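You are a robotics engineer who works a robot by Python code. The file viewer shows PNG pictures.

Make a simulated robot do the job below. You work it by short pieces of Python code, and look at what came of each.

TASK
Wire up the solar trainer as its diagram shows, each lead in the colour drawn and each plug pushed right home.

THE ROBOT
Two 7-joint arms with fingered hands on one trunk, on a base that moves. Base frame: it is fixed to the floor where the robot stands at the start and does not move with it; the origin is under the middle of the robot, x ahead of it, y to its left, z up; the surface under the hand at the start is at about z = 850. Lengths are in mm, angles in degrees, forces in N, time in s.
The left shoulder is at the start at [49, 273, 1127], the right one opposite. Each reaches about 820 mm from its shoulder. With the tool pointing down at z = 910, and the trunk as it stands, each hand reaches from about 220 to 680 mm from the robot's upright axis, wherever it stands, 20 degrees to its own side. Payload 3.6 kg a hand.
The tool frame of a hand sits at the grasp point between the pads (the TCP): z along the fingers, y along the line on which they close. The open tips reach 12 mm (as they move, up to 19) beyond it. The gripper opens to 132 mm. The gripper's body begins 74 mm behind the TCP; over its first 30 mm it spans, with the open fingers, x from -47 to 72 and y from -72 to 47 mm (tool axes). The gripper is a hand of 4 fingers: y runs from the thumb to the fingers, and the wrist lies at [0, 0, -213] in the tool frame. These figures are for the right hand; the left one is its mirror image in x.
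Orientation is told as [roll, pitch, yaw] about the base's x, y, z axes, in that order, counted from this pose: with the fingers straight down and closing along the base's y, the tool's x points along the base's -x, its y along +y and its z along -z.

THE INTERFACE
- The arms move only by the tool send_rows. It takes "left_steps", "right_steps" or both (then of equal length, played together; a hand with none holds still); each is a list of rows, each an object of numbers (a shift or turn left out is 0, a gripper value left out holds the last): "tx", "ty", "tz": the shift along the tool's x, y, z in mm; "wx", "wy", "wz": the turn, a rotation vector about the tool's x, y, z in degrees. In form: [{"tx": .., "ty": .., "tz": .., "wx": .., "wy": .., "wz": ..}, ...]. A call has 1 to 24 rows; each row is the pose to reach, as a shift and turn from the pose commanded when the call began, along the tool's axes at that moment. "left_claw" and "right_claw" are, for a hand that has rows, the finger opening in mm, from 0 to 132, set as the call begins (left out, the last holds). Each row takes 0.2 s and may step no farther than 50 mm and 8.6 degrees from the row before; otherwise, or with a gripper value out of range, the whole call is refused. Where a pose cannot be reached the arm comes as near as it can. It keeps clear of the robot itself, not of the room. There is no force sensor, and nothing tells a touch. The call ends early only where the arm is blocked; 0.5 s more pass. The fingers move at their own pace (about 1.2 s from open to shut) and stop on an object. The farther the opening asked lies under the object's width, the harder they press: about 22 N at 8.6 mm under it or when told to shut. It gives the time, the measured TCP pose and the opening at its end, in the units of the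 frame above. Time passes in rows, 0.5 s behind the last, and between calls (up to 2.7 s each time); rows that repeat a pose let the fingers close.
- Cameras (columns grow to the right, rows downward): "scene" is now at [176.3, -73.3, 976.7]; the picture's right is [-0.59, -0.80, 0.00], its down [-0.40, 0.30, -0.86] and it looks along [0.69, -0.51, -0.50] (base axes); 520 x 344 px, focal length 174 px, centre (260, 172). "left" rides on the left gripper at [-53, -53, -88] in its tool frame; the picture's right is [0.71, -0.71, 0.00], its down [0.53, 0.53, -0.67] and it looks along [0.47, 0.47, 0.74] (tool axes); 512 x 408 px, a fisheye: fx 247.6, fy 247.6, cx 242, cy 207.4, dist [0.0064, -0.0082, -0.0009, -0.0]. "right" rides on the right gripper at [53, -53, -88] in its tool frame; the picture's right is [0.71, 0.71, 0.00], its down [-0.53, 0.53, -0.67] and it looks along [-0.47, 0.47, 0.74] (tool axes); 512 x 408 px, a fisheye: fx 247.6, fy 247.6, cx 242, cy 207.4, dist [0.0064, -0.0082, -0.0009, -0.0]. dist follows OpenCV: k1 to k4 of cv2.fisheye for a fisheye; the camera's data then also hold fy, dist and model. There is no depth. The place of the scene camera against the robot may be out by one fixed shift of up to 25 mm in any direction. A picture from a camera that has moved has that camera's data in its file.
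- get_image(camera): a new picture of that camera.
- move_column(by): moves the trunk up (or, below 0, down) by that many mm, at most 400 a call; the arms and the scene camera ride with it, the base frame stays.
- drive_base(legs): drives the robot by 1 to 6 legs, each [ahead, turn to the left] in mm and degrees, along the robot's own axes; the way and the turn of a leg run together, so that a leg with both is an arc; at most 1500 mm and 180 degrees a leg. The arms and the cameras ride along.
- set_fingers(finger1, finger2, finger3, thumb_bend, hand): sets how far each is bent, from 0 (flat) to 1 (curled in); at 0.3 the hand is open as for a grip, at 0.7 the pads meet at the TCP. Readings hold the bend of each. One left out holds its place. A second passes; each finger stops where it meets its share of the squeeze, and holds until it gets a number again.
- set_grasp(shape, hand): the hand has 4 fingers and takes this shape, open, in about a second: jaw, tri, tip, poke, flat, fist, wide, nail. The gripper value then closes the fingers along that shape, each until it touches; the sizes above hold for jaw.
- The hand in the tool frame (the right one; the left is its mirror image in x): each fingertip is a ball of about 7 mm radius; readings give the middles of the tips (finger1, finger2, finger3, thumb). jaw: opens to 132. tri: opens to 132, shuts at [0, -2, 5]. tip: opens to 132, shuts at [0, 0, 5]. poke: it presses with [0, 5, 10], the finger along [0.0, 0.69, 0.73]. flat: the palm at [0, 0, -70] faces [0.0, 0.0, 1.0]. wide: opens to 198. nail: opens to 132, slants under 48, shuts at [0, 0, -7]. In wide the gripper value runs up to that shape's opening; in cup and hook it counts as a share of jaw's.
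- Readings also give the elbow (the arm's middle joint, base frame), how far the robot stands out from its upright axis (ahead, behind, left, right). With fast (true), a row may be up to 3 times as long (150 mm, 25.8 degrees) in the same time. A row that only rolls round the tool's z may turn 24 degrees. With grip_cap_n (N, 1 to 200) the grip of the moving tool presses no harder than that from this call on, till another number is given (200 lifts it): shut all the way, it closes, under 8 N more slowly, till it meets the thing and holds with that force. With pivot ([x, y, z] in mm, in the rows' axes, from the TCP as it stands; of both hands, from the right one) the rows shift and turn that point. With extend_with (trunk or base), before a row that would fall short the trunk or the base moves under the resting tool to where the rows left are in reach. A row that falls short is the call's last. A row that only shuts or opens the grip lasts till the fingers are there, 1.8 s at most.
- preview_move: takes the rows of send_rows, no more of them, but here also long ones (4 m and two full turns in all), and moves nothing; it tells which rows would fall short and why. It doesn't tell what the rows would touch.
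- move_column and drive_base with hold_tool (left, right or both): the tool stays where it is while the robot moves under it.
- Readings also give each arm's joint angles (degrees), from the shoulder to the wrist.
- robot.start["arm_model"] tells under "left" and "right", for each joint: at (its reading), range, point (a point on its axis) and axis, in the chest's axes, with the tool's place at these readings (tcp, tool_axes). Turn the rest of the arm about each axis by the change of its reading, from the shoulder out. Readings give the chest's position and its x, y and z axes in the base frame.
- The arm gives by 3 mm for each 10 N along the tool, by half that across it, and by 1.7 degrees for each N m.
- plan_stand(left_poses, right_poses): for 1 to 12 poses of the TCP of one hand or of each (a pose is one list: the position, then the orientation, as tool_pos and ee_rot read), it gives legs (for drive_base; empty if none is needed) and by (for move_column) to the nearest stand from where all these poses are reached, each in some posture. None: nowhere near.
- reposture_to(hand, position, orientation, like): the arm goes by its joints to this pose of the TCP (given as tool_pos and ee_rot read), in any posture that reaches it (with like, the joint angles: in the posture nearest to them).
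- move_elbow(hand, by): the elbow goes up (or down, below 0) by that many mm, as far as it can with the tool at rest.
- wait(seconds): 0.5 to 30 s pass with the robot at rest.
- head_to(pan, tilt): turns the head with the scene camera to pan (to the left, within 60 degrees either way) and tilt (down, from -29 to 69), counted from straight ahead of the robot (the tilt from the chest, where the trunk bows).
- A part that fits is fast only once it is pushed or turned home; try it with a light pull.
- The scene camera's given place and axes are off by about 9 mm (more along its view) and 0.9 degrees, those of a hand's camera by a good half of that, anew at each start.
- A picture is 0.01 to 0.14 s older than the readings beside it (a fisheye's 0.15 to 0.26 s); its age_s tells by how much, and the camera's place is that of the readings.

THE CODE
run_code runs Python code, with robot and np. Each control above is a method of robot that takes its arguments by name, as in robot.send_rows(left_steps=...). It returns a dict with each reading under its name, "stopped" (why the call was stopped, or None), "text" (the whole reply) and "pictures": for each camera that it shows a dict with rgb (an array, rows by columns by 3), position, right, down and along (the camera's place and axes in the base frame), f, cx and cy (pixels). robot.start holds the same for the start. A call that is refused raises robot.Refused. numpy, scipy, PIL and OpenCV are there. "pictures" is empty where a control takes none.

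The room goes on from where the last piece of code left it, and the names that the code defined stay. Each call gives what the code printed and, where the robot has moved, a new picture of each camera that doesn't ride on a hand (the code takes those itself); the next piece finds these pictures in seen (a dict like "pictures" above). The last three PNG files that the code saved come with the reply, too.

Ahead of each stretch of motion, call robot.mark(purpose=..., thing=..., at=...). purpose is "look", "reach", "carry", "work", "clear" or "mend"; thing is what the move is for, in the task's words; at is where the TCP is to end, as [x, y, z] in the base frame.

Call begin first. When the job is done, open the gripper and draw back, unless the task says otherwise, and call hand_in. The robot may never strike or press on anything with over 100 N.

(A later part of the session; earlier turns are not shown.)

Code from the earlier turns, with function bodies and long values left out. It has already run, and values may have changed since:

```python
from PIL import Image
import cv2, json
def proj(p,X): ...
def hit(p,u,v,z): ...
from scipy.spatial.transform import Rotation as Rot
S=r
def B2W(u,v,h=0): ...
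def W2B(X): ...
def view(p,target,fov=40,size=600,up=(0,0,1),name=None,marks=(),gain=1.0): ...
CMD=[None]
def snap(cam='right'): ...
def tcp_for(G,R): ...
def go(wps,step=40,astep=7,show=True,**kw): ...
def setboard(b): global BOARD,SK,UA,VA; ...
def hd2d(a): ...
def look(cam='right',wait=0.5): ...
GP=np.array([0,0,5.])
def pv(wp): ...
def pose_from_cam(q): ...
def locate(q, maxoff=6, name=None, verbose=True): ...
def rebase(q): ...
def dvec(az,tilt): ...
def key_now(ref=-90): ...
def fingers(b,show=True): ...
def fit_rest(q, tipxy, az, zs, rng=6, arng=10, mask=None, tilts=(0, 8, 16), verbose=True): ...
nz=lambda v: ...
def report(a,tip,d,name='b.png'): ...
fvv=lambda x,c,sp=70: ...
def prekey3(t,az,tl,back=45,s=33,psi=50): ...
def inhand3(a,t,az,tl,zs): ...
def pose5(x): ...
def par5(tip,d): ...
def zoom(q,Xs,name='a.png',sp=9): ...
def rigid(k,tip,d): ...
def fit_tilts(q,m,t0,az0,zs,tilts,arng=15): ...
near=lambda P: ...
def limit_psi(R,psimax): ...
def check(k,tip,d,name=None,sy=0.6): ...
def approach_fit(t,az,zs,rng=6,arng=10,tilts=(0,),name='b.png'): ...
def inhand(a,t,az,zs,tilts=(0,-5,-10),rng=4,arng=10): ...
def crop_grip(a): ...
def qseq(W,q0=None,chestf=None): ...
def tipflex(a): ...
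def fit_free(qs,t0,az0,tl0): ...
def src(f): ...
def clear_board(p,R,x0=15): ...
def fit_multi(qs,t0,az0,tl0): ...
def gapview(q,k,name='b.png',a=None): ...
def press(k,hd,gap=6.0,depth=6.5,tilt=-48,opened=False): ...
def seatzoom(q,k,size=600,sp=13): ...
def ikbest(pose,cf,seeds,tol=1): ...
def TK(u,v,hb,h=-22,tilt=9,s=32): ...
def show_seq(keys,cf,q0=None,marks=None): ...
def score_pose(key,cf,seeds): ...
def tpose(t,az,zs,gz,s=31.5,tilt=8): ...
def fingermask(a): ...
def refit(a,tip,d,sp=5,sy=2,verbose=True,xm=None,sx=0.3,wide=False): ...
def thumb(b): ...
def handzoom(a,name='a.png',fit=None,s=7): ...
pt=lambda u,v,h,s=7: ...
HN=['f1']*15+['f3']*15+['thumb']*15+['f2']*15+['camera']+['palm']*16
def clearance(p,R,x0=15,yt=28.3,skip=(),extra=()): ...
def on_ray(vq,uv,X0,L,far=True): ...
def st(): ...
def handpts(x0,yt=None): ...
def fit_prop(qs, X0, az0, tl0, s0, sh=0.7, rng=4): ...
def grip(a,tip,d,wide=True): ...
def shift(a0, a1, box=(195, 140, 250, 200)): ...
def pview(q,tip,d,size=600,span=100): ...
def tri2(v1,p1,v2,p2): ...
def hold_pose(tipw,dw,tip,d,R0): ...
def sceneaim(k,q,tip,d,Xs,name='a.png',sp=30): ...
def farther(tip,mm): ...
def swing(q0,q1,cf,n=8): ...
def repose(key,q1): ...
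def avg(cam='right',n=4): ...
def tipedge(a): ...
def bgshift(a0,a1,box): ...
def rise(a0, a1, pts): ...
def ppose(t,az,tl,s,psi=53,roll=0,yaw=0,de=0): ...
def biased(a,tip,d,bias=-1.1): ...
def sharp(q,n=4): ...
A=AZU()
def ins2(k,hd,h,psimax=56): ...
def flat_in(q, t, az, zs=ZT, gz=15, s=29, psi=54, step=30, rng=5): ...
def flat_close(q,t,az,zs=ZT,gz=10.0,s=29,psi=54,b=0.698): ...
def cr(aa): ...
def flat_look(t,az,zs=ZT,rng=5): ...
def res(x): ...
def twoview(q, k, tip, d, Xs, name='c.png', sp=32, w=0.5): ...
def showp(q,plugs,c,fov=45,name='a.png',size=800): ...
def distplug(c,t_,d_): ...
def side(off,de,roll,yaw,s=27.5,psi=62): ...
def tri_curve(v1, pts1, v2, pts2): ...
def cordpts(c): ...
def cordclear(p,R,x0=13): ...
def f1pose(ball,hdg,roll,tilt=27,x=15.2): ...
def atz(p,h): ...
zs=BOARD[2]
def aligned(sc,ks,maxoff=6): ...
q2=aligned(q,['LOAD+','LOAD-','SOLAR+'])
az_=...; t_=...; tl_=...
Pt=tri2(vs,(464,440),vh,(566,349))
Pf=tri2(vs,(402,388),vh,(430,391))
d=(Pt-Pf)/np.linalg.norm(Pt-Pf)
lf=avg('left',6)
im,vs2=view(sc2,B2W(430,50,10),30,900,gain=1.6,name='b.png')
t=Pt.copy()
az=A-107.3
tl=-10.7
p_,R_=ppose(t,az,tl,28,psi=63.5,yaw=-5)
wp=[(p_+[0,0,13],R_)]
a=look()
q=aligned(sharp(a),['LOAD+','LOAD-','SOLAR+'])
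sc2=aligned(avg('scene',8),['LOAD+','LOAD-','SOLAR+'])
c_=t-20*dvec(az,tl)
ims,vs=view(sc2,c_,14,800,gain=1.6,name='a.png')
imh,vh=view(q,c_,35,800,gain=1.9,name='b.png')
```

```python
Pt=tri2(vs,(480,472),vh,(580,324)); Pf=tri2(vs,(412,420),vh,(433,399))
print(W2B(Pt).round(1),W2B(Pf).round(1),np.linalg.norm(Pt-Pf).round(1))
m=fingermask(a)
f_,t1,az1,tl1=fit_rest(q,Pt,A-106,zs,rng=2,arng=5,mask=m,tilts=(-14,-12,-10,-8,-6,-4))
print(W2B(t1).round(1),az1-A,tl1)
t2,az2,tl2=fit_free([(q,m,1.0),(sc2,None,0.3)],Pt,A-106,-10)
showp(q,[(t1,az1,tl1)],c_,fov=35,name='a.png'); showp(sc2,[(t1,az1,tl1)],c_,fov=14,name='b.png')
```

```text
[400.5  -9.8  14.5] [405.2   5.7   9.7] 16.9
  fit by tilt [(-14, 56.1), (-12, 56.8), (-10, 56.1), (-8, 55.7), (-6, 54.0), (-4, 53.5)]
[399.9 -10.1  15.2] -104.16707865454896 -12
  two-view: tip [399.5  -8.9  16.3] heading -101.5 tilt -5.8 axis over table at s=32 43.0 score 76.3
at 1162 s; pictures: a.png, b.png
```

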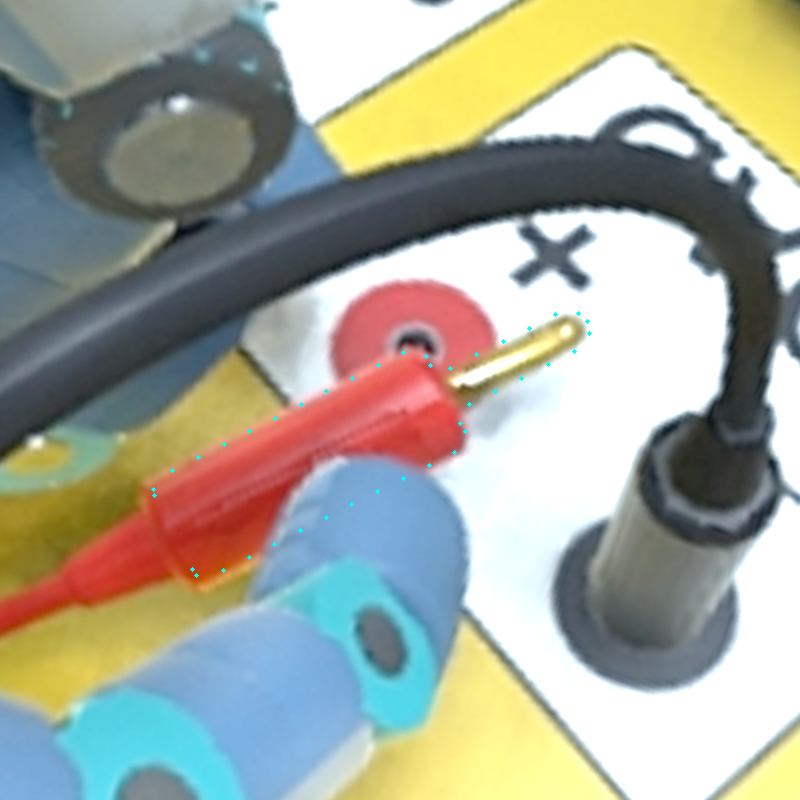

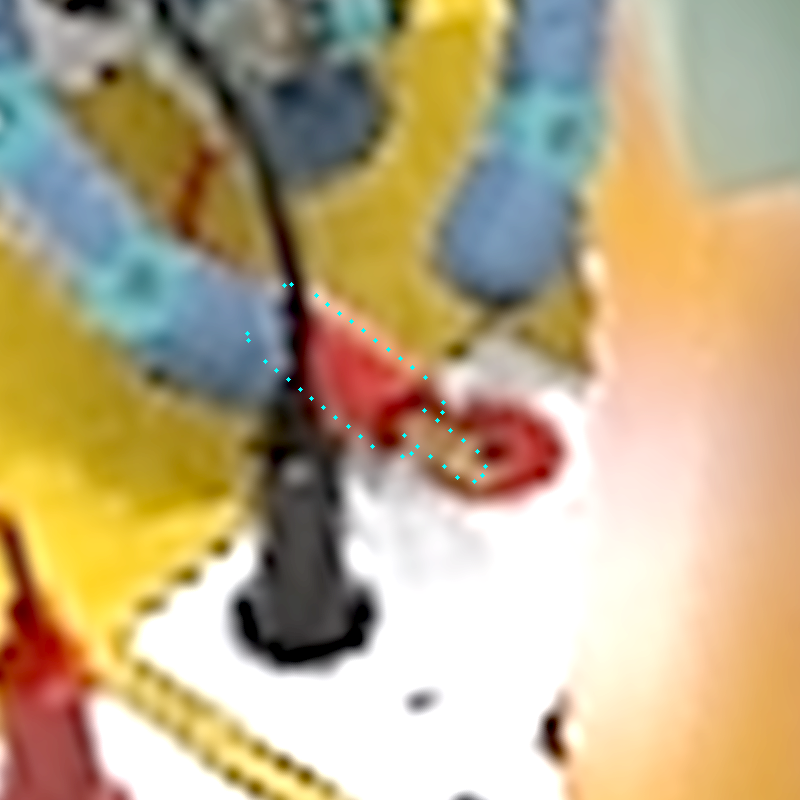

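```python
t,az,tl=t1,az1,-11.5
q['raw']=a['raw']; q['cam']='right'
p_,R_=ppose(t,az,tl,28,psi=63.5,yaw=-5,de=-0.5)
print(W2B(p_+R_@GP).round(1),clearance(p_,R_,x0=16))
rebase(q); print('now',W2B(CMD[0][0]+CMD[0][1]@GP).round(1))
go([(p_,R_)],step=6,astep=4)
a=look(); q=aligned(sharp(a),['LOAD+','LOAD-','SOLAR+']); q['raw']=a['raw']; q['cam']='right'
pos,R=pose_from_cam(q); print('G',W2B(pos+R@GP).round(1))
m=fingermask(a)
f_,t1,az1,tl1=fit_rest(q,t,az,zs,rng=2,arng=5,mask=m,tilts=(-16,-14,-12,-10,-8,-4,0))
print(W2B(t1).round(1),az1-A,tl1)
tip,d=R.T@(t1-pos),R.T@dvec(az1,tl1); report(a,tip,d); print(par5(tip,d).round(1))
sc2=aligned(avg('scene',8),['LOAD+','LOAD-','SOLAR+'])
showp(q,[(t1,az1,tl1)],c_,fov=38,name='a.png'); showp(sc2,[(t1,az1,tl1)],c_,fov=14,name='c.png')
```

```text
[406.6  16.4   9.1] [('board', (1.5, 'f1')), ('L-', (10.7, 'f2')), ('LOAD-', (13.0, 'f1'))]
now [408.3  16.9  23. ]
t 1163.2 stop None pos [209.3, -381.9, 862.5] [-38.1, -1.3, -124.0] q [6.5, 76.7, -53.9, 103.1, 103.5, -62.5, 60.5] elb [171.0, -601.5, 1230.2] chest [-63.1, -66.8, 1320.9] [-67.5, -67.4, 17.8]
  meas-cmd [-1.7 -1.6 -1.1] [-0.2  0.3 -0.3]
LOAD- [-0.4  0.7  0. ]
SOLAR+ [-0.4  0.6  0. ]
G [407.3  16.1   8.9]
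  fit by tilt [(-16, 49.3), (-14, 48.9), (-12, 50.5), (-10, 49.9), (-8, 55.1), (-4, 59.0), (0, 57.8)]
[399.5 -10.5   8.9] -105.13912788738241 -4
  along 27.6 offset x 0.6 dpinch 3.1 psi 56.0 tips [16.9, -0.3, 4.8] [-16.4, -0.3, 4.8] half 16.65
[27.6  1.9  0.6 55.8 -4.3]
LOAD+ [-2.8  0.8  0. ]
LOAD- [-2.7  0.6  0. ]
SOLAR+ [-2.7  0.4  0. ]
at 1164 s; pictures: scene, b.png, a.png, c.png
```

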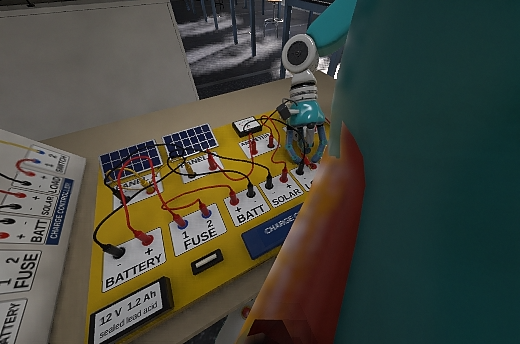

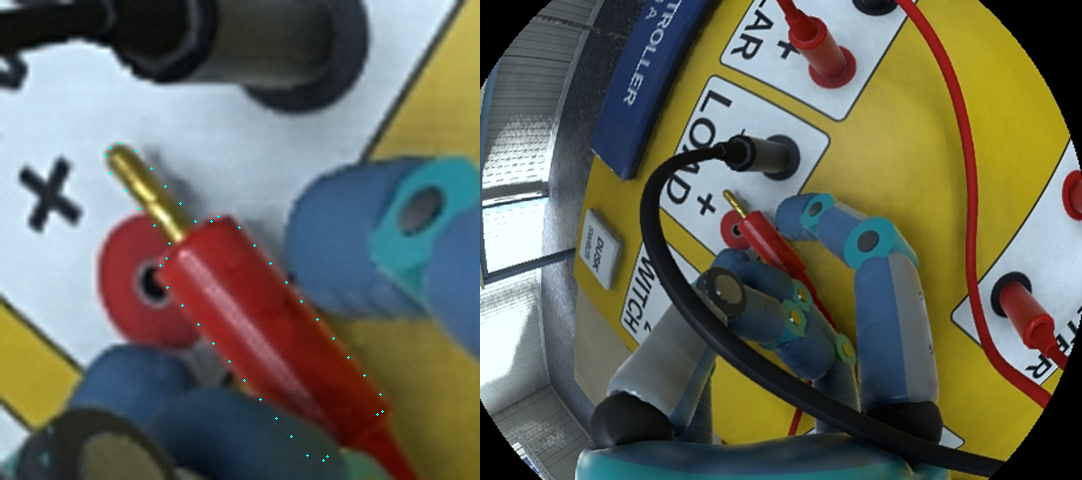

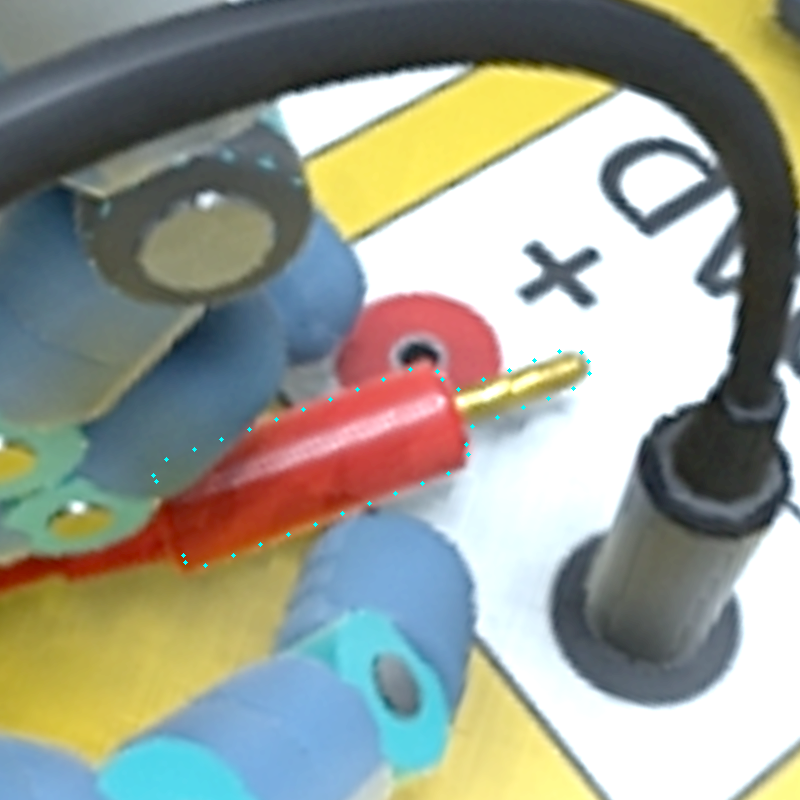

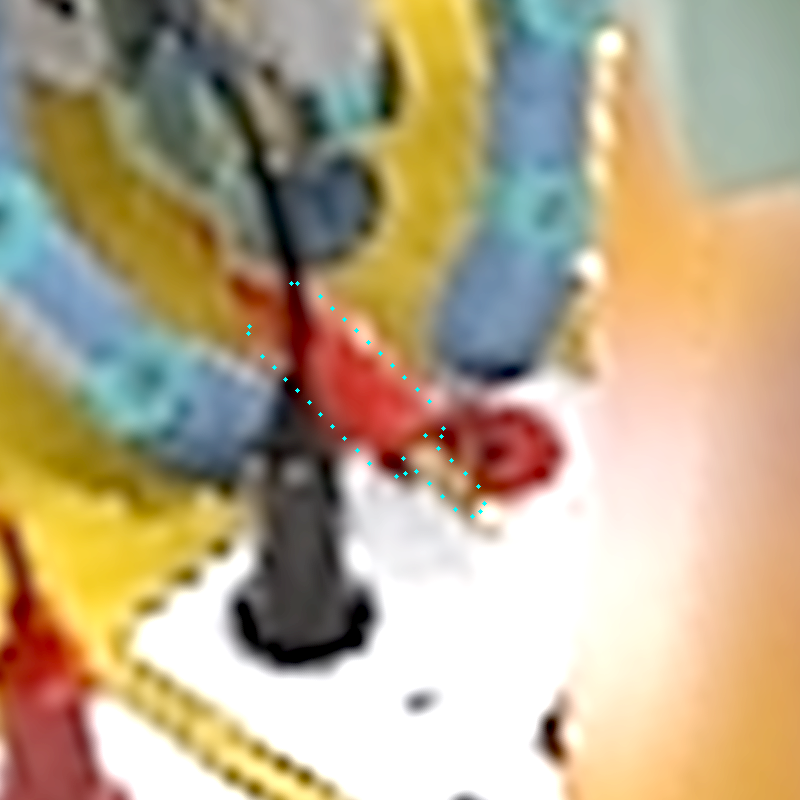

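```python
lfa=aligned(lf,['LOAD-','SOLAR+','L+','AM+','AM-','L-'],maxoff=10)
_,vl=view(lf,B2W(450,60,10),24,900); vl2=dict(vl); vl2['position']=lfa['position']
for px in ((467,535),(452,515),(435,480),(412,425),(350,345),(320,305),(285,260)):
    print(px,[W2B(hit(vl2,*px,zs+h)).round().tolist() for h in (2,12,25)])
for px in ((402,458),(408,445),(414,432)):
    print(px,[W2B(hit(vs2,*px,zs+h)).round().tolist() for h in (2,6,12,25)])
H=handpts(16); 
for ht,yaw in ((38,-5),(30,-5),(30,5),(34,8)):
    p_,R_=ppose(t,az,tl,27,psi=90-ht-tl,yaw=yaw); X=p_+H[:,:3]@R_.T
    idx=[i for i in range(len(H)) if HN[i]=='f2']; B=np.array([np.r_[W2B(X[i]),H[i,3]] for i in idx]); o=np.argsort(B[:,2]-B[:,3])[:6]
    print(ht,yaw,B[o].round().tolist(),cordclear(p_,R_))
```

```text
LOAD- [2.  0.5 0. ]
SOLAR+ [ 2.1 -0.1  0. ]
L+ [2.5 0.4 0. ]
AM+ [1.9 0.1 0. ]
AM- [1.9 0.4 0. ]
L- [2.3 0.6 0. ]
(467, 535) [[416.0, 58.0, 2.0], [409.0, 59.0, 12.0], [400.0, 60.0, 25.0]]
(452, 515) [[425.0, 63.0, 2.0], [418.0, 64.0, 12.0], [409.0, 64.0, 25.0]]
(435, 480) [[442.0, 68.0, 2.0], [434.0, 69.0, 12.0], [425.0, 69.0, 25.0]]
(412, 425) [[468.0, 75.0, 2.0], [461.0, 75.0, 12.0], [450.0, 76.0, 25.0]]
(350, 345) [[510.0, 96.0, 2.0], [502.0, 97.0, 12.0], [491.0, 97.0, 25.0]]
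(320, 305) [[532.0, 107.0, 2.0], [523.0, 107.0, 12.0], [512.0, 107.0, 25.0]]
(285, 260) [[557.0, 120.0, 2.0], [548.0, 120.0, 12.0], [536.0, 120.0, 25.0]]
(402, 458) [[425.0, 64.0, 2.0], [422.0, 60.0, 6.0], [417.0, 56.0, 12.0], [407.0, 45.0, 25.0]]
(408, 445) [[430.0, 66.0, 2.0], [427.0, 63.0, 6.0], [422.0, 58.0, 12.0], [412.0, 48.0, 25.0]]
(414, 432) [[435.0, 69.0, 2.0], [432.0, 66.0, 6.0], [427.0, 61.0, 12.0], [416.0, 50.0, 25.0]]
38 -5 [[422.0, 62.0, 15.0, 10.0], [422.0, 62.0, 15.0, 10.0], [421.0, 57.0, 16.0, 9.0], [419.0, 52.0, 18.0, 9.0], [417.0, 46.0, 20.0, 8.0], [425.0, 70.0, 24.0, 10.0]] [('k_load', -1.1, 'palm'), ('k_lamp', -16.7, 'palm')]
30 -5 [[422.0, 61.0, 21.0, 10.0], [422.0, 61.0, 21.0, 10.0], [420.0, 56.0, 22.0, 9.0], [418.0, 50.0, 23.0, 9.0], [416.0, 45.0, 24.0, 8.0], [414.0, 39.0, 25.0, 8.0]] [('k_load', -6.7, 'palm'), ('k_lamp', -2.2, 'palm')]
30 5 [[414.0, 63.0, 21.0, 10.0], [414.0, 63.0, 21.0, 10.0], [413.0, 57.0, 22.0, 9.0], [413.0, 52.0, 23.0, 9.0], [412.0, 46.0, 24.0, 8.0], [411.0, 40.0, 25.0, 8.0]] [('k_load', -13.3, 'palm'), ('k_lamp', -3.2, 'palm')]
34 8 [[412.0, 64.0, 18.0, 10.0], [412.0, 64.0, 18.0, 10.0], [411.0, 58.0, 19.0, 9.0], [411.0, 53.0, 21.0, 9.0], [410.0, 47.0, 22.0, 8.0], [410.0, 41.0, 24.0, 8.0]] [('k_load', -14.2, 'palm'), ('k_lamp', -10.3, 'palm')]
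at 1164 s; pictures: none, as the robot has not moved
```

```python
p_,R_=ppose(t,az,tl,27,psi=90-33.5-tl,yaw=-5,de=-0.5)
print(W2B(p_+R_@GP).round(1),clearance(p_,R_,x0=16),cordclear(p_,R_))
rebase(q); go([(p_,R_)],step=6,astep=4)
def meas(t,az,tilts=(-16,-14,-12,-10,-8,-6,-4,-2,0),ks=('LOAD+','LOAD-','SOLAR+'),scene=True):
    a=look(); q=aligned(sharp(a),ks); q['raw']=a['raw']; q['cam']='right'
    pos,R=pose_from_cam(q); print('G',W2B(pos+R@GP).round(1))
    f_,t1,az1,tl1=fit_rest(q,t,az,zs,rng=2,arng=5,mask=fingermask(a),tilts=tilts)
    print(W2B(t1).round(1),round(az1-A,1),tl1)
    tip,d=R.T@(t1-pos),R.T@dvec(az1,tl1); report(a,tip,d); print(par5(tip,d).round(1))
    if scene:
        sc2=aligned(avg('scene',8),ks); showp(sc2,[(t1,az1,tl1)],t1-20*dvec(az1,tl1),fov=14,name='c.png')
    return a,q,t1,az1,tl1,tip,d
a,q,t1,az1,tl1,tip,d=meas(t,az)
```

```text
[406.4  15.4   9.3] [('board', (1.7, 'f1')), ('LOAD-', (12.1, 'f1')), ('L-', (17.4, 'f2'))] [('k_load', -4.3, 'palm'), ('k_lamp', -9.6, 'palm')]
t 1164.8 stop None pos [209.9, -382.0, 863.1] [-33.4, -1.0, -123.6] q [6.0, 78.6, -54.4, 107.8, 97.7, -58.8, 65.6] elb [170.5, -604.0, 1238.5] chest [-63.0, -66.7, 1320.9] [-67.5, -67.4, 17.8]
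  meas-cmd [ 0.1 -2.4 -0.9] [-0.  -0.   0.1]
LOAD+ [0.2 0.1 0. ]
LOAD- [0.2 0.1 0. ]
SOLAR+ [ 0.2 -0.1  0. ]
G [407.   15.4   9.4]
  fit by tilt [(-16, 49.1), (-14, 49.8), (-12, 51.1), (-10, 52.1), (-8, 52.9), (-6, 53.6), (-4, 54.4), (-2, 54.2), (0, 54.0)]
[399.7  -6.3   8.9] -103.7 -4
  along 22.8 offset x 2.0 dpinch 6.0 psi 60.0 tips [17.2, 0.0, 5.2] [-16.4, -0.3, 4.8] half 16.8
[23.   2.   2.  60.4 -5.3]
LOAD+ [-2.1  0.7  0. ]
LOAD- [-2.6  0.6  0. ]
SOLAR+ [-2.6  0.3  0. ]
at 1166 s; pictures: scene, b.png, c.png
```

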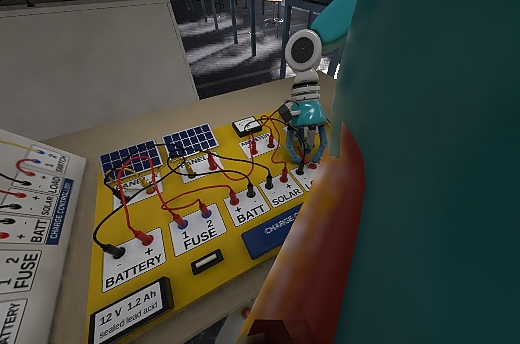

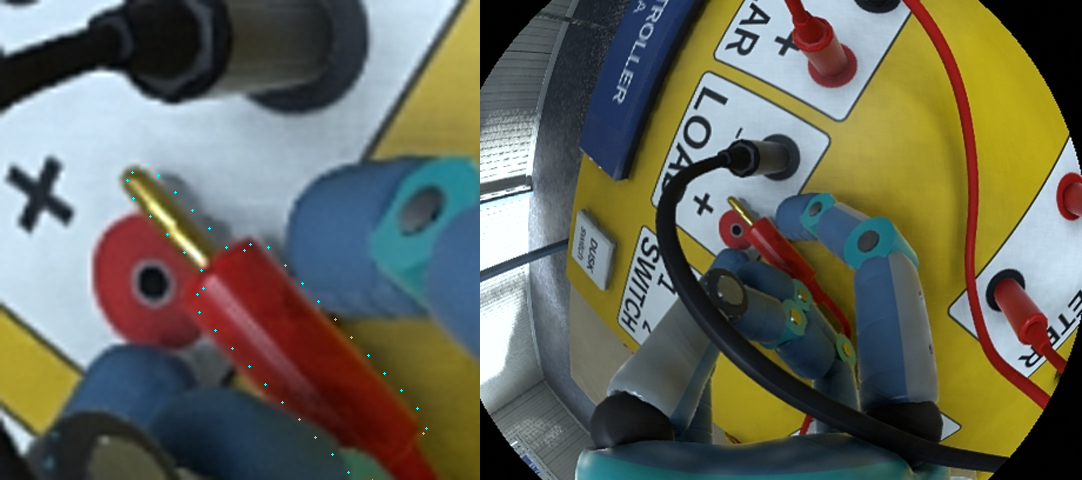

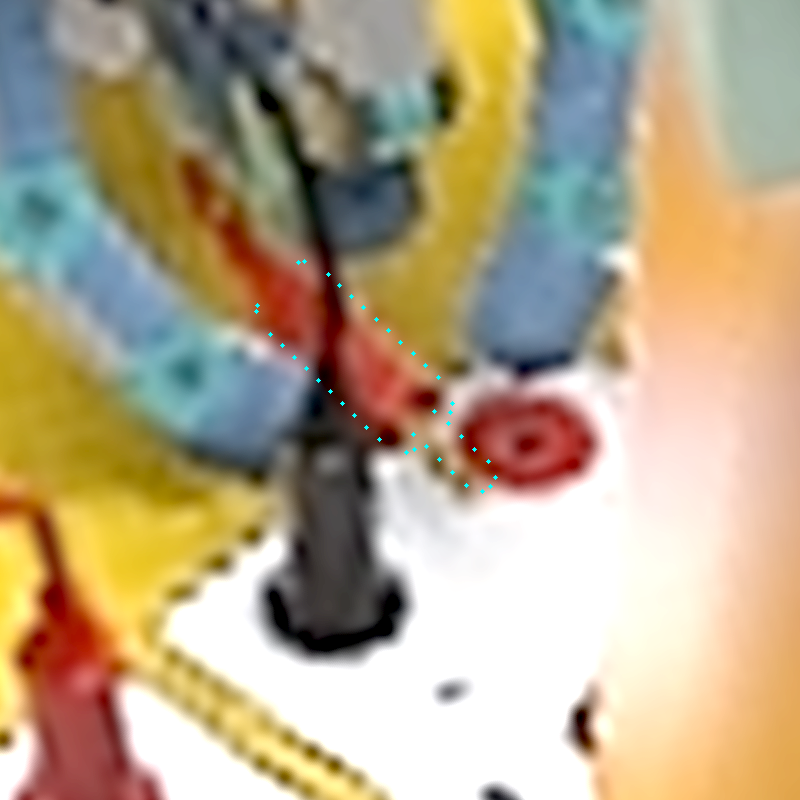

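```python
sc2=aligned(avg('scene',12),['LOAD+','LOAD-','SOLAR+']); c_=t1-20*dvec(az1,tl1)
ims,vs=view(sc2,c_,12,800,gain=1.25,name='a.png'); imh,vh=view(q,c_,40,800,gain=1.9,name='b.png')
for P in (t1,t1-16*dvec(az1,tl1)): print(proj(vs,P).round(),proj(vh,P).round())
```

```text
LOAD+ [-2.1  0.7  0. ]
LOAD- [-2.6  0.6  0. ]
SOLAR+ [-2.6  0.3  0. ]
[503. 498.] [580. 362.]
[420. 419.] [436. 392.]
at 1166 s; pictures: a.png, b.png
```

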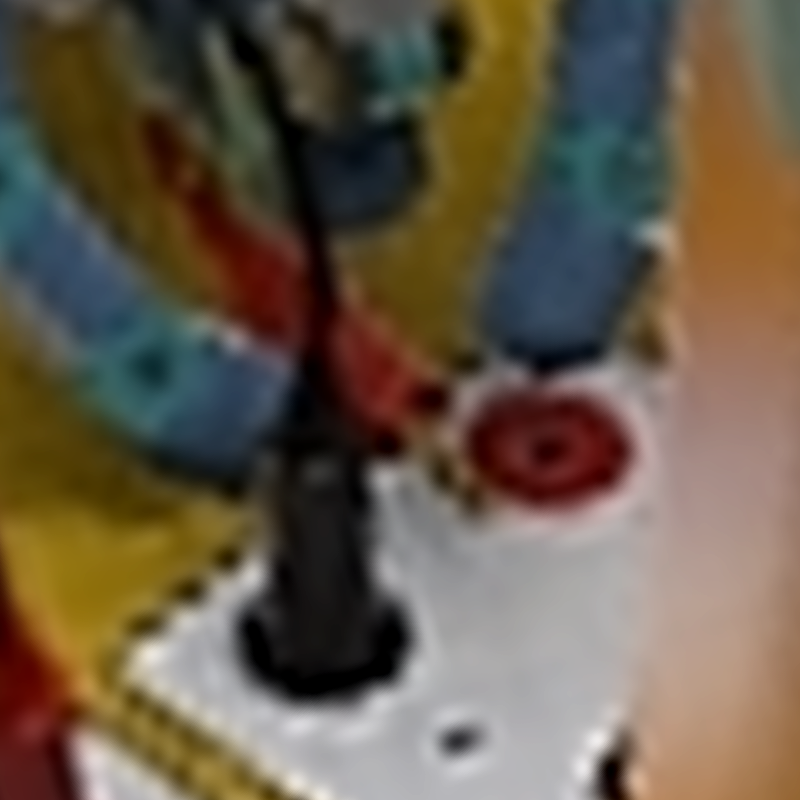

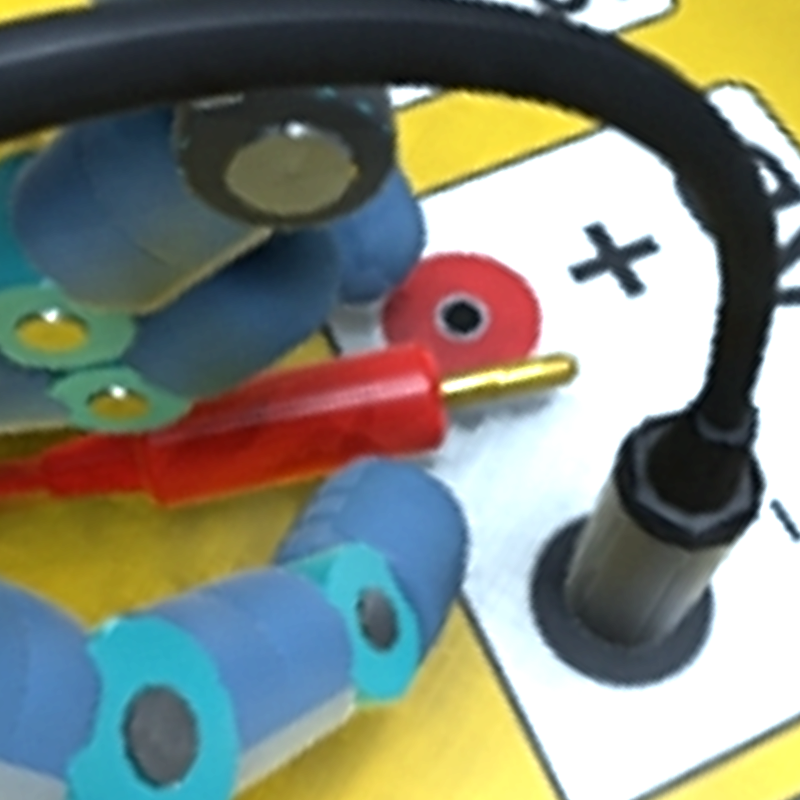

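```python
Pt=tri2(vs,(485,510),vh,(578,367)); Pf=tri2(vs,(412,425),vh,(430,393)); print(W2B(Pt).round(1),W2B(Pf).round(1))
tr=np.r_[t1[:2],zs+15.0]+1.0*hd2d(az1)*-1
p_,R_=ppose(tr,az1,-11.5,27,psi=90-25+11.5,yaw=-5,de=0)
print(W2B(p_+R_@GP).round(1),clearance(p_,R_,x0=16),cordclear(p_,R_))
rebase(q); go([(p_,R_)],step=6,astep=5)
a,q,t1,az1,tl1,tip,d=meas(t1,az1)
```

```text
[398.5  -5.6   8.3] [403.5   9.8   7. ]
[406.2  20.4   9.6] [('board', (1.9, 'f1')), ('LOAD-', (16.2, 'f1')), ('L-', (26.0, 'f2'))] [('k_load', -9.1, 'palm'), ('k_lamp', 4.7, 'palm')]
t 1167.2 stop None pos [214.2, -383.5, 863.8] [-25.0, -0.8, -123.1] q [5.8, 80.6, -55.2, 114.5, 85.7, -54.5, 76.2] elb [168.8, -609.9, 1249.0] chest [-63.0, -66.8, 1320.9] [-67.5, -67.4, 17.8]
  meas-cmd [ 0.1 -3.2 -0.8] [ 0.2 -0.1  0.1]
LOAD+ [-0.5  0.2  0. ]
LOAD- [-0.5  0.4  0. ]
SOLAR+ [-0.5  0.3  0. ]
G [405.6  20.6   9. ]
  fit by tilt [(-16, 59.5), (-14, 59.6), (-12, 59.7), (-10, 59.9), (-8, 60.1), (-6, 60.4), (-4, 60.8), (-2, 61.1), (0, 61.1)]
[398.2  -5.3   7.3] -103.9 -2
  along 26.8 offset x 0.9 dpinch 4.4 psi 67.0 tips [17.2, 0.0, 5.2] [-16.4, -0.3, 4.8] half 16.8
[26.9  2.6  0.9 66.8 -4.8]
LOAD+ [-2.5  0.7  0. ]
LOAD- [-2.6  0.6  0. ]
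SOLAR+ [-2.6  0.3  0. ]
at 1168 s; pictures: scene, b.png, c.png
```

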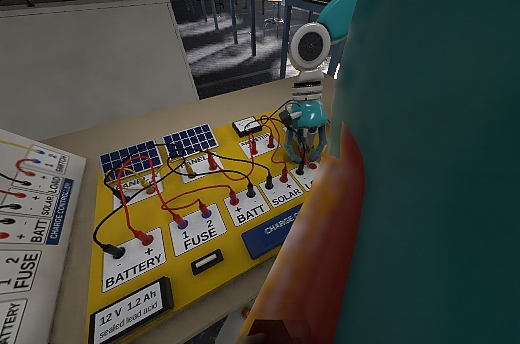

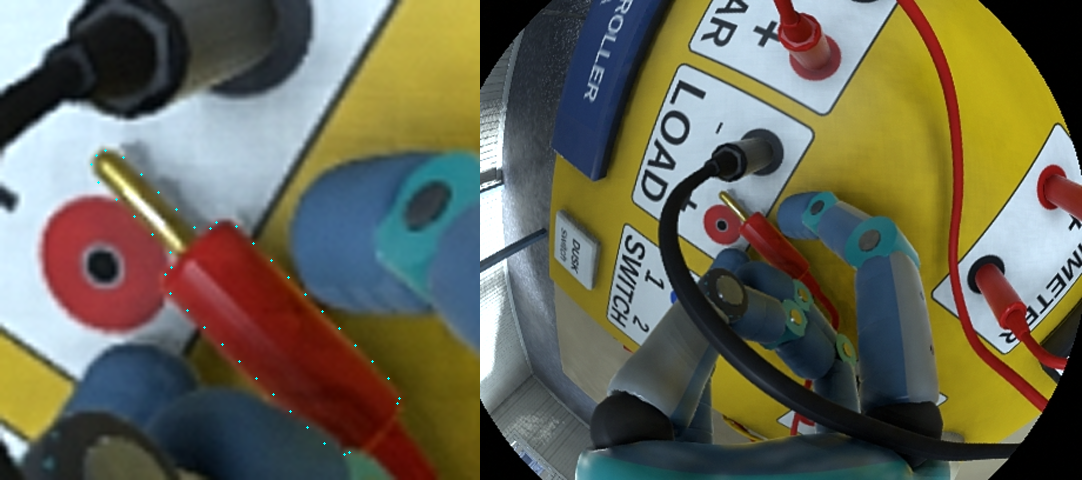

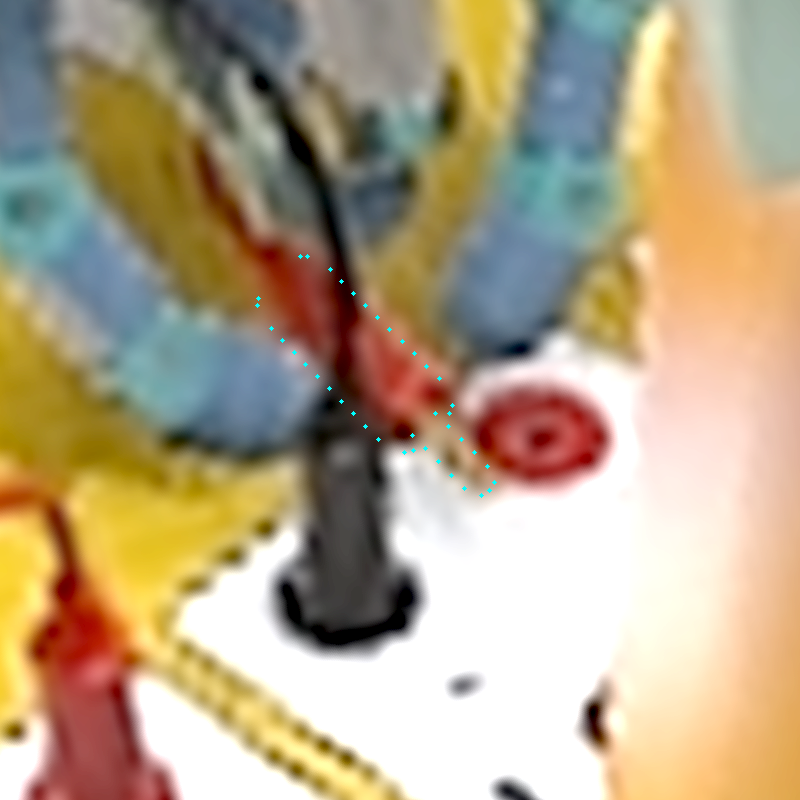

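```python
t,az=t1,az1
tf=np.r_[t1[:2],zs+6.2]
# plan the rest pose first
tR=B2W(419.5,-83,15.9); azR=A-113; tlR=-13
pR,RR=ppose(tR,azR,tlR,29,psi=63,yaw=-3,de=1.5); print(W2B(pR+RR@GP).round(1),clearance(pR,RR,x0=13),cordclear(pR,RR))
p_,R_=ppose(tf,az,0,29,psi=62.5,yaw=-3,de=0); p_=p_+[0,0,7.7-6.2]; print(W2B(p_+R_@GP).round(1),clearance(p_,R_,x0=16),cordclear(p_,R_))
print(pv([(p_,R_),(p_+[0,0,16],R_),(pR+[0,0,10],RR),(pR,RR)]))
rebase(q); go([(p_,R_)],step=6,astep=4)
a=snap('right'); qq=aligned(a,['LOAD+','LOAD-','SOLAR+']); pos,R=pose_from_cam(qq); print('G',W2B(pos+R@GP).round(1))
fingers(0.697); a0=avg('right',3); qq=aligned(a0,['LOAD+','LOAD-','SOLAR+']); pos,R=pose_from_cam(qq); print('G',W2B(pos+R@GP).round(1),tipedge(a0))
tip,d=R.T@(tf-pos),R.T@dvec(az,0); T1,D1=grip(a0,tip,d,wide=False)
```

```text
[430.7 -56.7  10.8] [('board', (3.3, 'f1')), ('dusk', (4.2, 'f3')), ('controller', (8.6, 'f3'))] [('k_load', 24.0, 'f1'), ('k_lamp', 53.2, 'palm')]
[405.2  22.9   7.7] [('board', (0.3, 'f1')), ('LOAD-', (17.4, 'f1')), ('L-', (22.1, 'f2'))] [('k_load', -8.9, 'palm'), ('k_lamp', -4.3, 'palm')]
  preview 5 rows: every row is in reach
True
t 1168.4 stop None pos [217.9, -381.9, 863.9] [-27.2, -0.5, -121.3] q [6.6, 79.8, -55.2, 112.3, 88.8, -56.3, 71.5] elb [171.1, -607.2, 1246.2] chest [-63.1, -66.8, 1320.9] [-67.5, -67.4, 17.8]
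  meas-cmd [ 0.9 -1.8  1.3] [-0.6  0.   0.2]
LOAD+ [-1.2  1.3  0. ]
LOAD- [-0.9  1.6  0. ]
SOLAR+ [-0.5  1.6  0. ]
G [405.4  21.4   7.8]
  tips [10.8, 0.0, 6.8] [-10.8, 0.0, 6.9]
LOAD+ [1.3 0.6 0. ]
LOAD- [1.3 0.6 0. ]
SOLAR+ [1.2 0.5 0. ]
G [404.5  23.3  10.4] (244, 307)
  refit along,delta,x,psi,yaw [29.4  3.4 -0.2 62.5 -2.2] tip [ -1.3 -24.5  21.6] score 54.1
  along 29.4 offset x -0.2 dpinch 3.1 psi 62.0 tips [10.8, 0.0, 6.8] [-10.8, 0.0, 6.9] half 10.8
at 1170 s; pictures: scene, b.png
```

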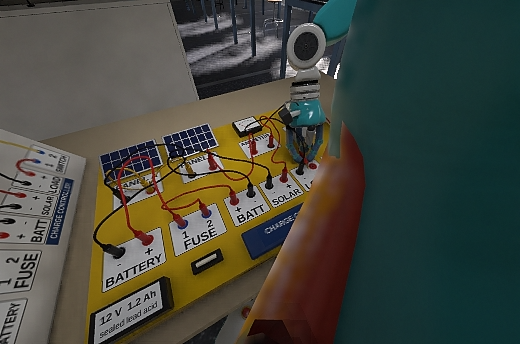

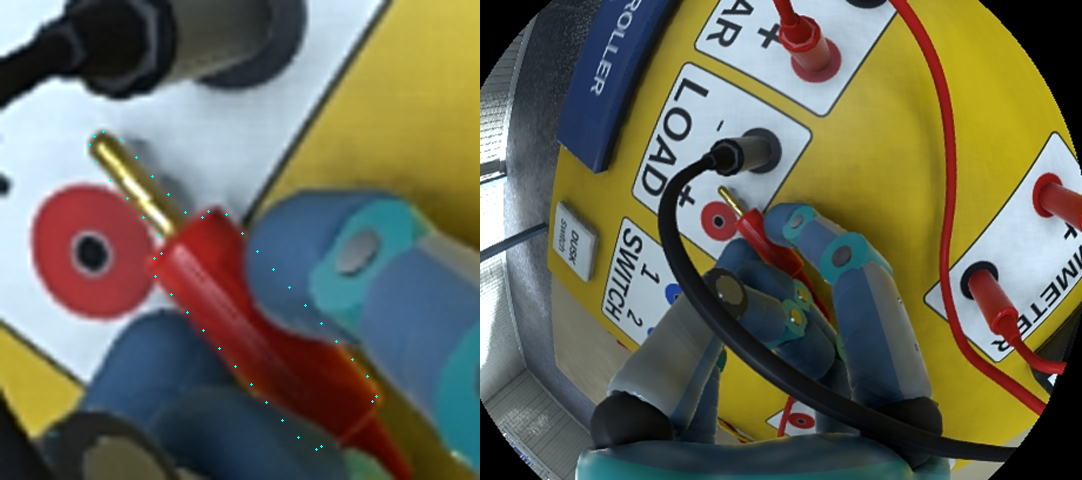

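```python
tR=B2W(415.5,-83,15.9); azR=A-114; tlR=-13
pR,RR=ppose(tR,azR,tlR,29.4,psi=62.5,yaw=-2,de=3.4); print(W2B(pR+RR@GP).round(1),clearance(pR,RR,x0=11),cordclear(pR,RR))
robot.mark(purpose='mend',thing='fifth red lead, first plug: prop it on the controller edge for a deeper pinch',at=[float(x) for x in pR])
p0,Ra=CMD[0]
w1=(p0+[0,0,7],Ra); w2=(p0+[0,0,14]+2*UA-3*VA,Ra)
Rm=Rot.from_rotvec(Rot.from_matrix(RR@Ra.T).as_rotvec()*0.4).as_matrix()@Ra
w3=(tcp_for(B2W(420,-8,25),Rm),Rm); w4=(pR+[0,0,8],RR)
for w in (w2,w3,w4): print(clearance(*w,x0=11),cordclear(*w))
go([w1,w2,w3,w4],step=14,astep=4)
a=look(); T1,D1=grip(a,T1,D1,wide=True)
q=locate(sharp(a)); 
```

```text
[427.5 -56.1  12.6] [('board', (5.1, 'f2')), ('controller', (6.5, 'f3')), ('dusk', (8.6, 'f3'))] [('k_load', 21.0, 'f1'), ('k_lamp', 51.9, 'palm')]
[('board', (14.3, 'f1')), ('LOAD-', (17.4, 'f1')), ('L-', (29.2, 'f2'))] [('k_load', -7.6, 'f1'), ('k_lamp', 6.5, 'palm')]
[('LOAD-', (11.2, 'f1')), ('board', (17.6, 'f3')), ('L-', (40.0, 'f2'))] [('k_load', 2.0, 'f1'), ('k_lamp', 22.1, 'palm')]
[('controller', (8.4, 'f3')), ('board', (13.1, 'f2')), ('dusk', (13.3, 'f3'))] [('k_load', 21.1, 'f1'), ('k_lamp', 53.2, 'palm')]
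t 1171.7 stop None pos [134.7, -383.8, 875.3] [-40.1, -0.7, -130.4] q [-5.3, 83.9, -54.3, 114.6, 104.8, -48.9, 62.4] elb [137.7, -625.8, 1263.0] chest [-63.2, -66.8, 1320.9] [-67.5, -67.3, 17.8]
  meas-cmd [-0.7 -1.2  0.4] [-0.4 -0.1  0.2]
  refit along,delta,x,psi,yaw [28.7  3.5 -1.7 62.7 -1.3] tip [ -2.4 -23.9  21.3] score 41.0
  along 28.7 offset x -1.7 dpinch 0.2 psi 63.0 tips [8.8, 0.3, 5.3] [-12.4, 0.1, 7.2] half 10.6
located by 2 sockets: shift [-0.5 -0.1  0.8] rot [-0.05 -0.03 -0.02] rms 0.04
at 1172 s; pictures: scene, b.png
```

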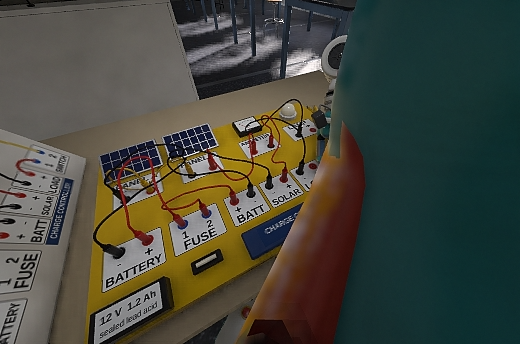

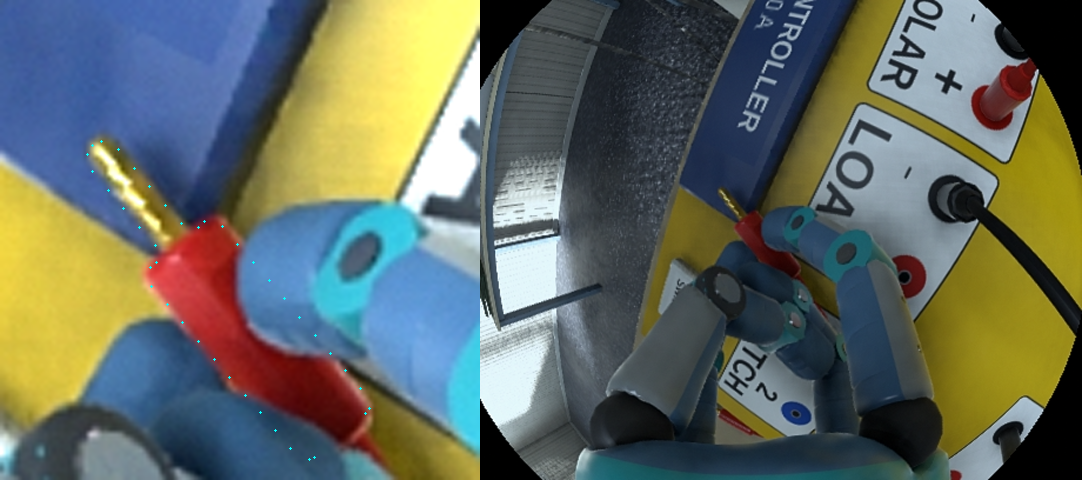

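```python
pos,R=pose_from_cam(q); tw,dw=pos+R@T1,R@D1; print('tip',W2B(tw).round(1),'tilt',np.degrees(np.arcsin(dw[2])).round(1),'G',W2B(pos+R@GP).round(1))
im,vq=view(q,B2W(418,-72,10),36,800,gain=2.0); im=(255*(im/255.)**0.7).astype(np.uint8)
for u in np.arange(385,431,3):
    for (v,h,col) in ((-72,0,(0,255,0)),(-72,9.5,(255,255,0)),(-74.5,12,(255,0,255))):
        x,y=proj(vq,B2W(u,v,h)); cv2.circle(im,(int(x),int(y)),2,col,-1)
for v in np.arange(-100,-73,3):
    x,y=proj(vq,B2W(428,v,12)); cv2.circle(im,(int(x),int(y)),2,(255,0,255),-1)
Image.fromarray(im).save('a.png')
```

```text
tip [417.4 -83.3  23.6] tilt 12.9 G [427.8 -56.4  20.6]
at 1172 s; pictures: a.png
```

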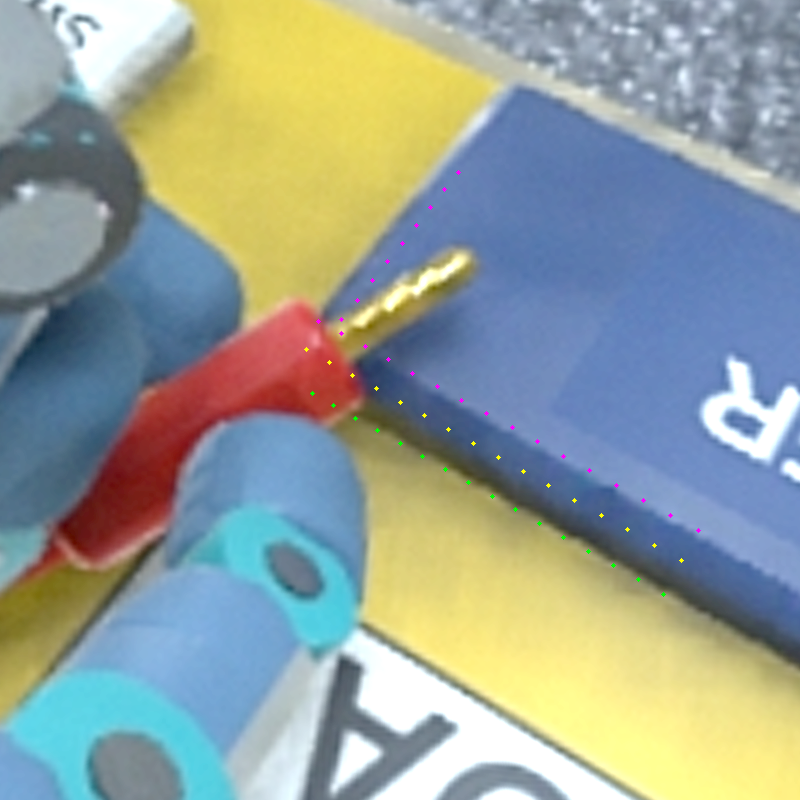

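```python
rebase(q); p0,Ra=CMD[0]
pS=p0+(B2W(414.5,-82.5,15.6)-tw)
wA=(p0-5*VA-5*UA+[0,0,0.5],Ra)
print(clearance(*wA,x0=11),clearance(pS,Ra,x0=11),W2B(pS+Ra@GP).round(1))
go([wA,(pS+[0,0,4],Ra),(pS,Ra)],step=5,astep=4)
a=snap('right'); fingers(0.66)
a=look(); q=locate(sharp(a)); pos,R=pose_from_cam(q); print('G',W2B(pos+R@GP).round(1))
f_,t1,az1,tl1=fit_rest(q,B2W(414.5,-82.5,15.9),A-114,zs,rng=4,arng=10,mask=fingermask(a),tilts=(-16,-14,-12,-10,-6,0))
print(W2B(t1).round(1),round(az1-A,1),tl1)
tip,d=R.T@(t1-pos),R.T@dvec(az1,tl1); report(a,tip,d); print(par5(tip,d).round(1))
```

```text
[('controller', (3.4, 'f3')), ('board', (13.6, 'f1')), ('dusk', (14.9, 'f3'))] [('board', (5.1, 'f1')), ('controller', (6.0, 'f3')), ('dusk', (10.3, 'f3'))] [424.9 -55.6  12.6]
t 1173.5 stop None pos [137.5, -381.7, 867.6] [-40.3, -0.8, -130.5] q [-4.8, 82.2, -54.7, 113.1, 104.0, -49.3, 62.5] elb [138.6, -622.9, 1257.0] chest [-63.1, -66.8, 1320.9] [-67.5, -67.4, 17.8]
  meas-cmd [ 0.9 -1.5  0.7] [ 0.   0.2 -0. ]
  tips [13.8, 0.0, 4.6] [-13.9, 0.5, 4.2]
located by 1 sockets: shift [-0.6  0.4 -0.3] rot [ 0.04 -0.02  0.01] rms 0.02
G [424.5 -55.3  12.7]
  fit by tilt [(-16, 43.3), (-14, 43.6), (-12, 43.7), (-10, 43.6), (-6, 45.4), (0, 45.6)]
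[422.3 -80.4   5.7] -105.6 0
  along 24.8 offset x -4.4 dpinch -1.8 psi 50.0 tips [13.3, -0.2, 6.0] [-14.0, -0.5, 5.8] half 13.65
[ 24.    7.1  -4.6  49.8 -10.4]
at 1175 s; pictures: scene, b.png
```

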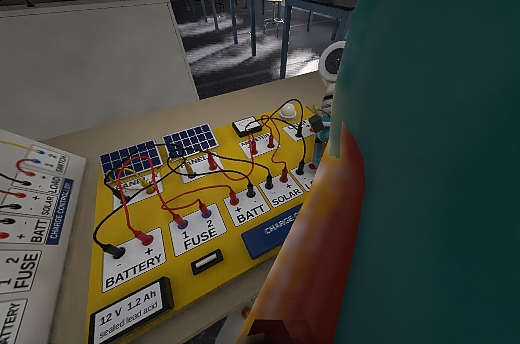

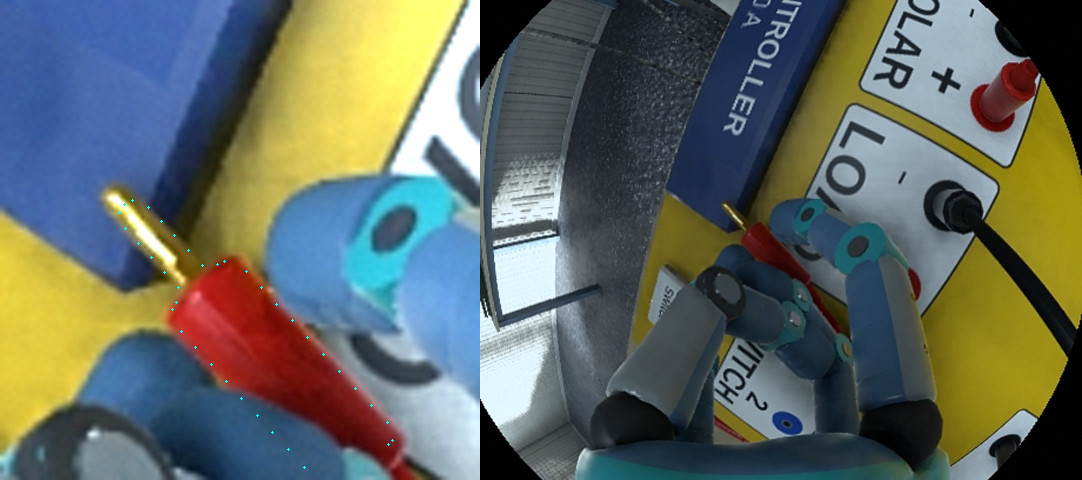

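```python
for tl_ in (-12,-11,-10):
    f_,t1,az1,tl1=fit_rest(q,B2W(418,-78,15.9),A-108,zs,rng=4,arng=10,mask=fingermask(a),tilts=(tl_,),verbose=False)
    b=W2B(t1); dd=dvec(az1,tl1); sE=(b[1]+74.5)/(dd@VA); print(b.round(1),round(az1-A,1),tl1,round(f_,1),'pin underside at the edge',(b[2]-sE*dd[2]-2.1).round(1),'overlap',sE.round(1))
f_,t1,az1,tl1=fit_rest(q,B2W(418,-78,15.9),A-108,zs,rng=4,arng=10,mask=fingermask(a),tilts=(-11.5,),verbose=False)
tip,d=R.T@(t1-pos),R.T@dvec(az1,tl1); report(a,tip,d); print(par5(tip,d).round(1))
showp(q,[(t1,az1,tl1)],t1-20*dvec(az1,tl1),fov=40,name='a.png')
for s_ in (27,28):
  for yaw in (0,-4,-8):
    p_,R_=ppose(t1,az1,tl1,s_,psi=63,yaw=yaw,de=-0.3); print(s_,yaw,W2B(p_+R_@GP).round(1),clearance(p_,R_,x0=13.5))
```

```text
[417.7 -77.4  15.2] -112.5 -12 43.7 pin underside at the edge 12.4 overlap 3.2
[418.  -77.8  14.4] -112.1 -11 43.6 pin underside at the edge 11.7 overlap 3.6
[418.9 -78.   13.7] -110.3 -10 43.6 pin underside at the edge 10.9 overlap 3.8
  along 23.1 offset x -2.3 dpinch -1.6 psi 61.0 tips [13.3, -0.2, 6.0] [-14.0, -0.5, 5.8] half 13.65
[23.   2.5 -2.3 61.4 -3.8]
27 0 [427.8 -53.1   9.2] [('board', (1.8, 'f1')), ('dusk', (8.5, 'f3')), ('controller', (10.4, 'f3'))]
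27 -4 [427.8 -53.1   9.2] [('board', (1.6, 'f1')), ('dusk', (7.4, 'f3')), ('controller', (9.5, 'f3'))]
27 -8 [427.8 -53.1   9.2] [('board', (1.4, 'f1')), ('dusk', (6.4, 'f3')), ('controller', (8.6, 'f3'))]
28 0 [428.2 -52.2   9. ] [('board', (1.6, 'f1')), ('dusk', (9.0, 'f3')), ('controller', (11.4, 'f3'))]
28 -4 [428.2 -52.2   9. ] [('board', (1.4, 'f1')), ('dusk', (7.9, 'f3')), ('controller', (10.5, 'f3'))]
28 -8 [428.2 -52.2   9. ] [('board', (1.2, 'f1')), ('dusk', (6.9, 'f3')), ('controller', (9.5, 'f3'))]
at 1175 s; pictures: b.png, a.png
```

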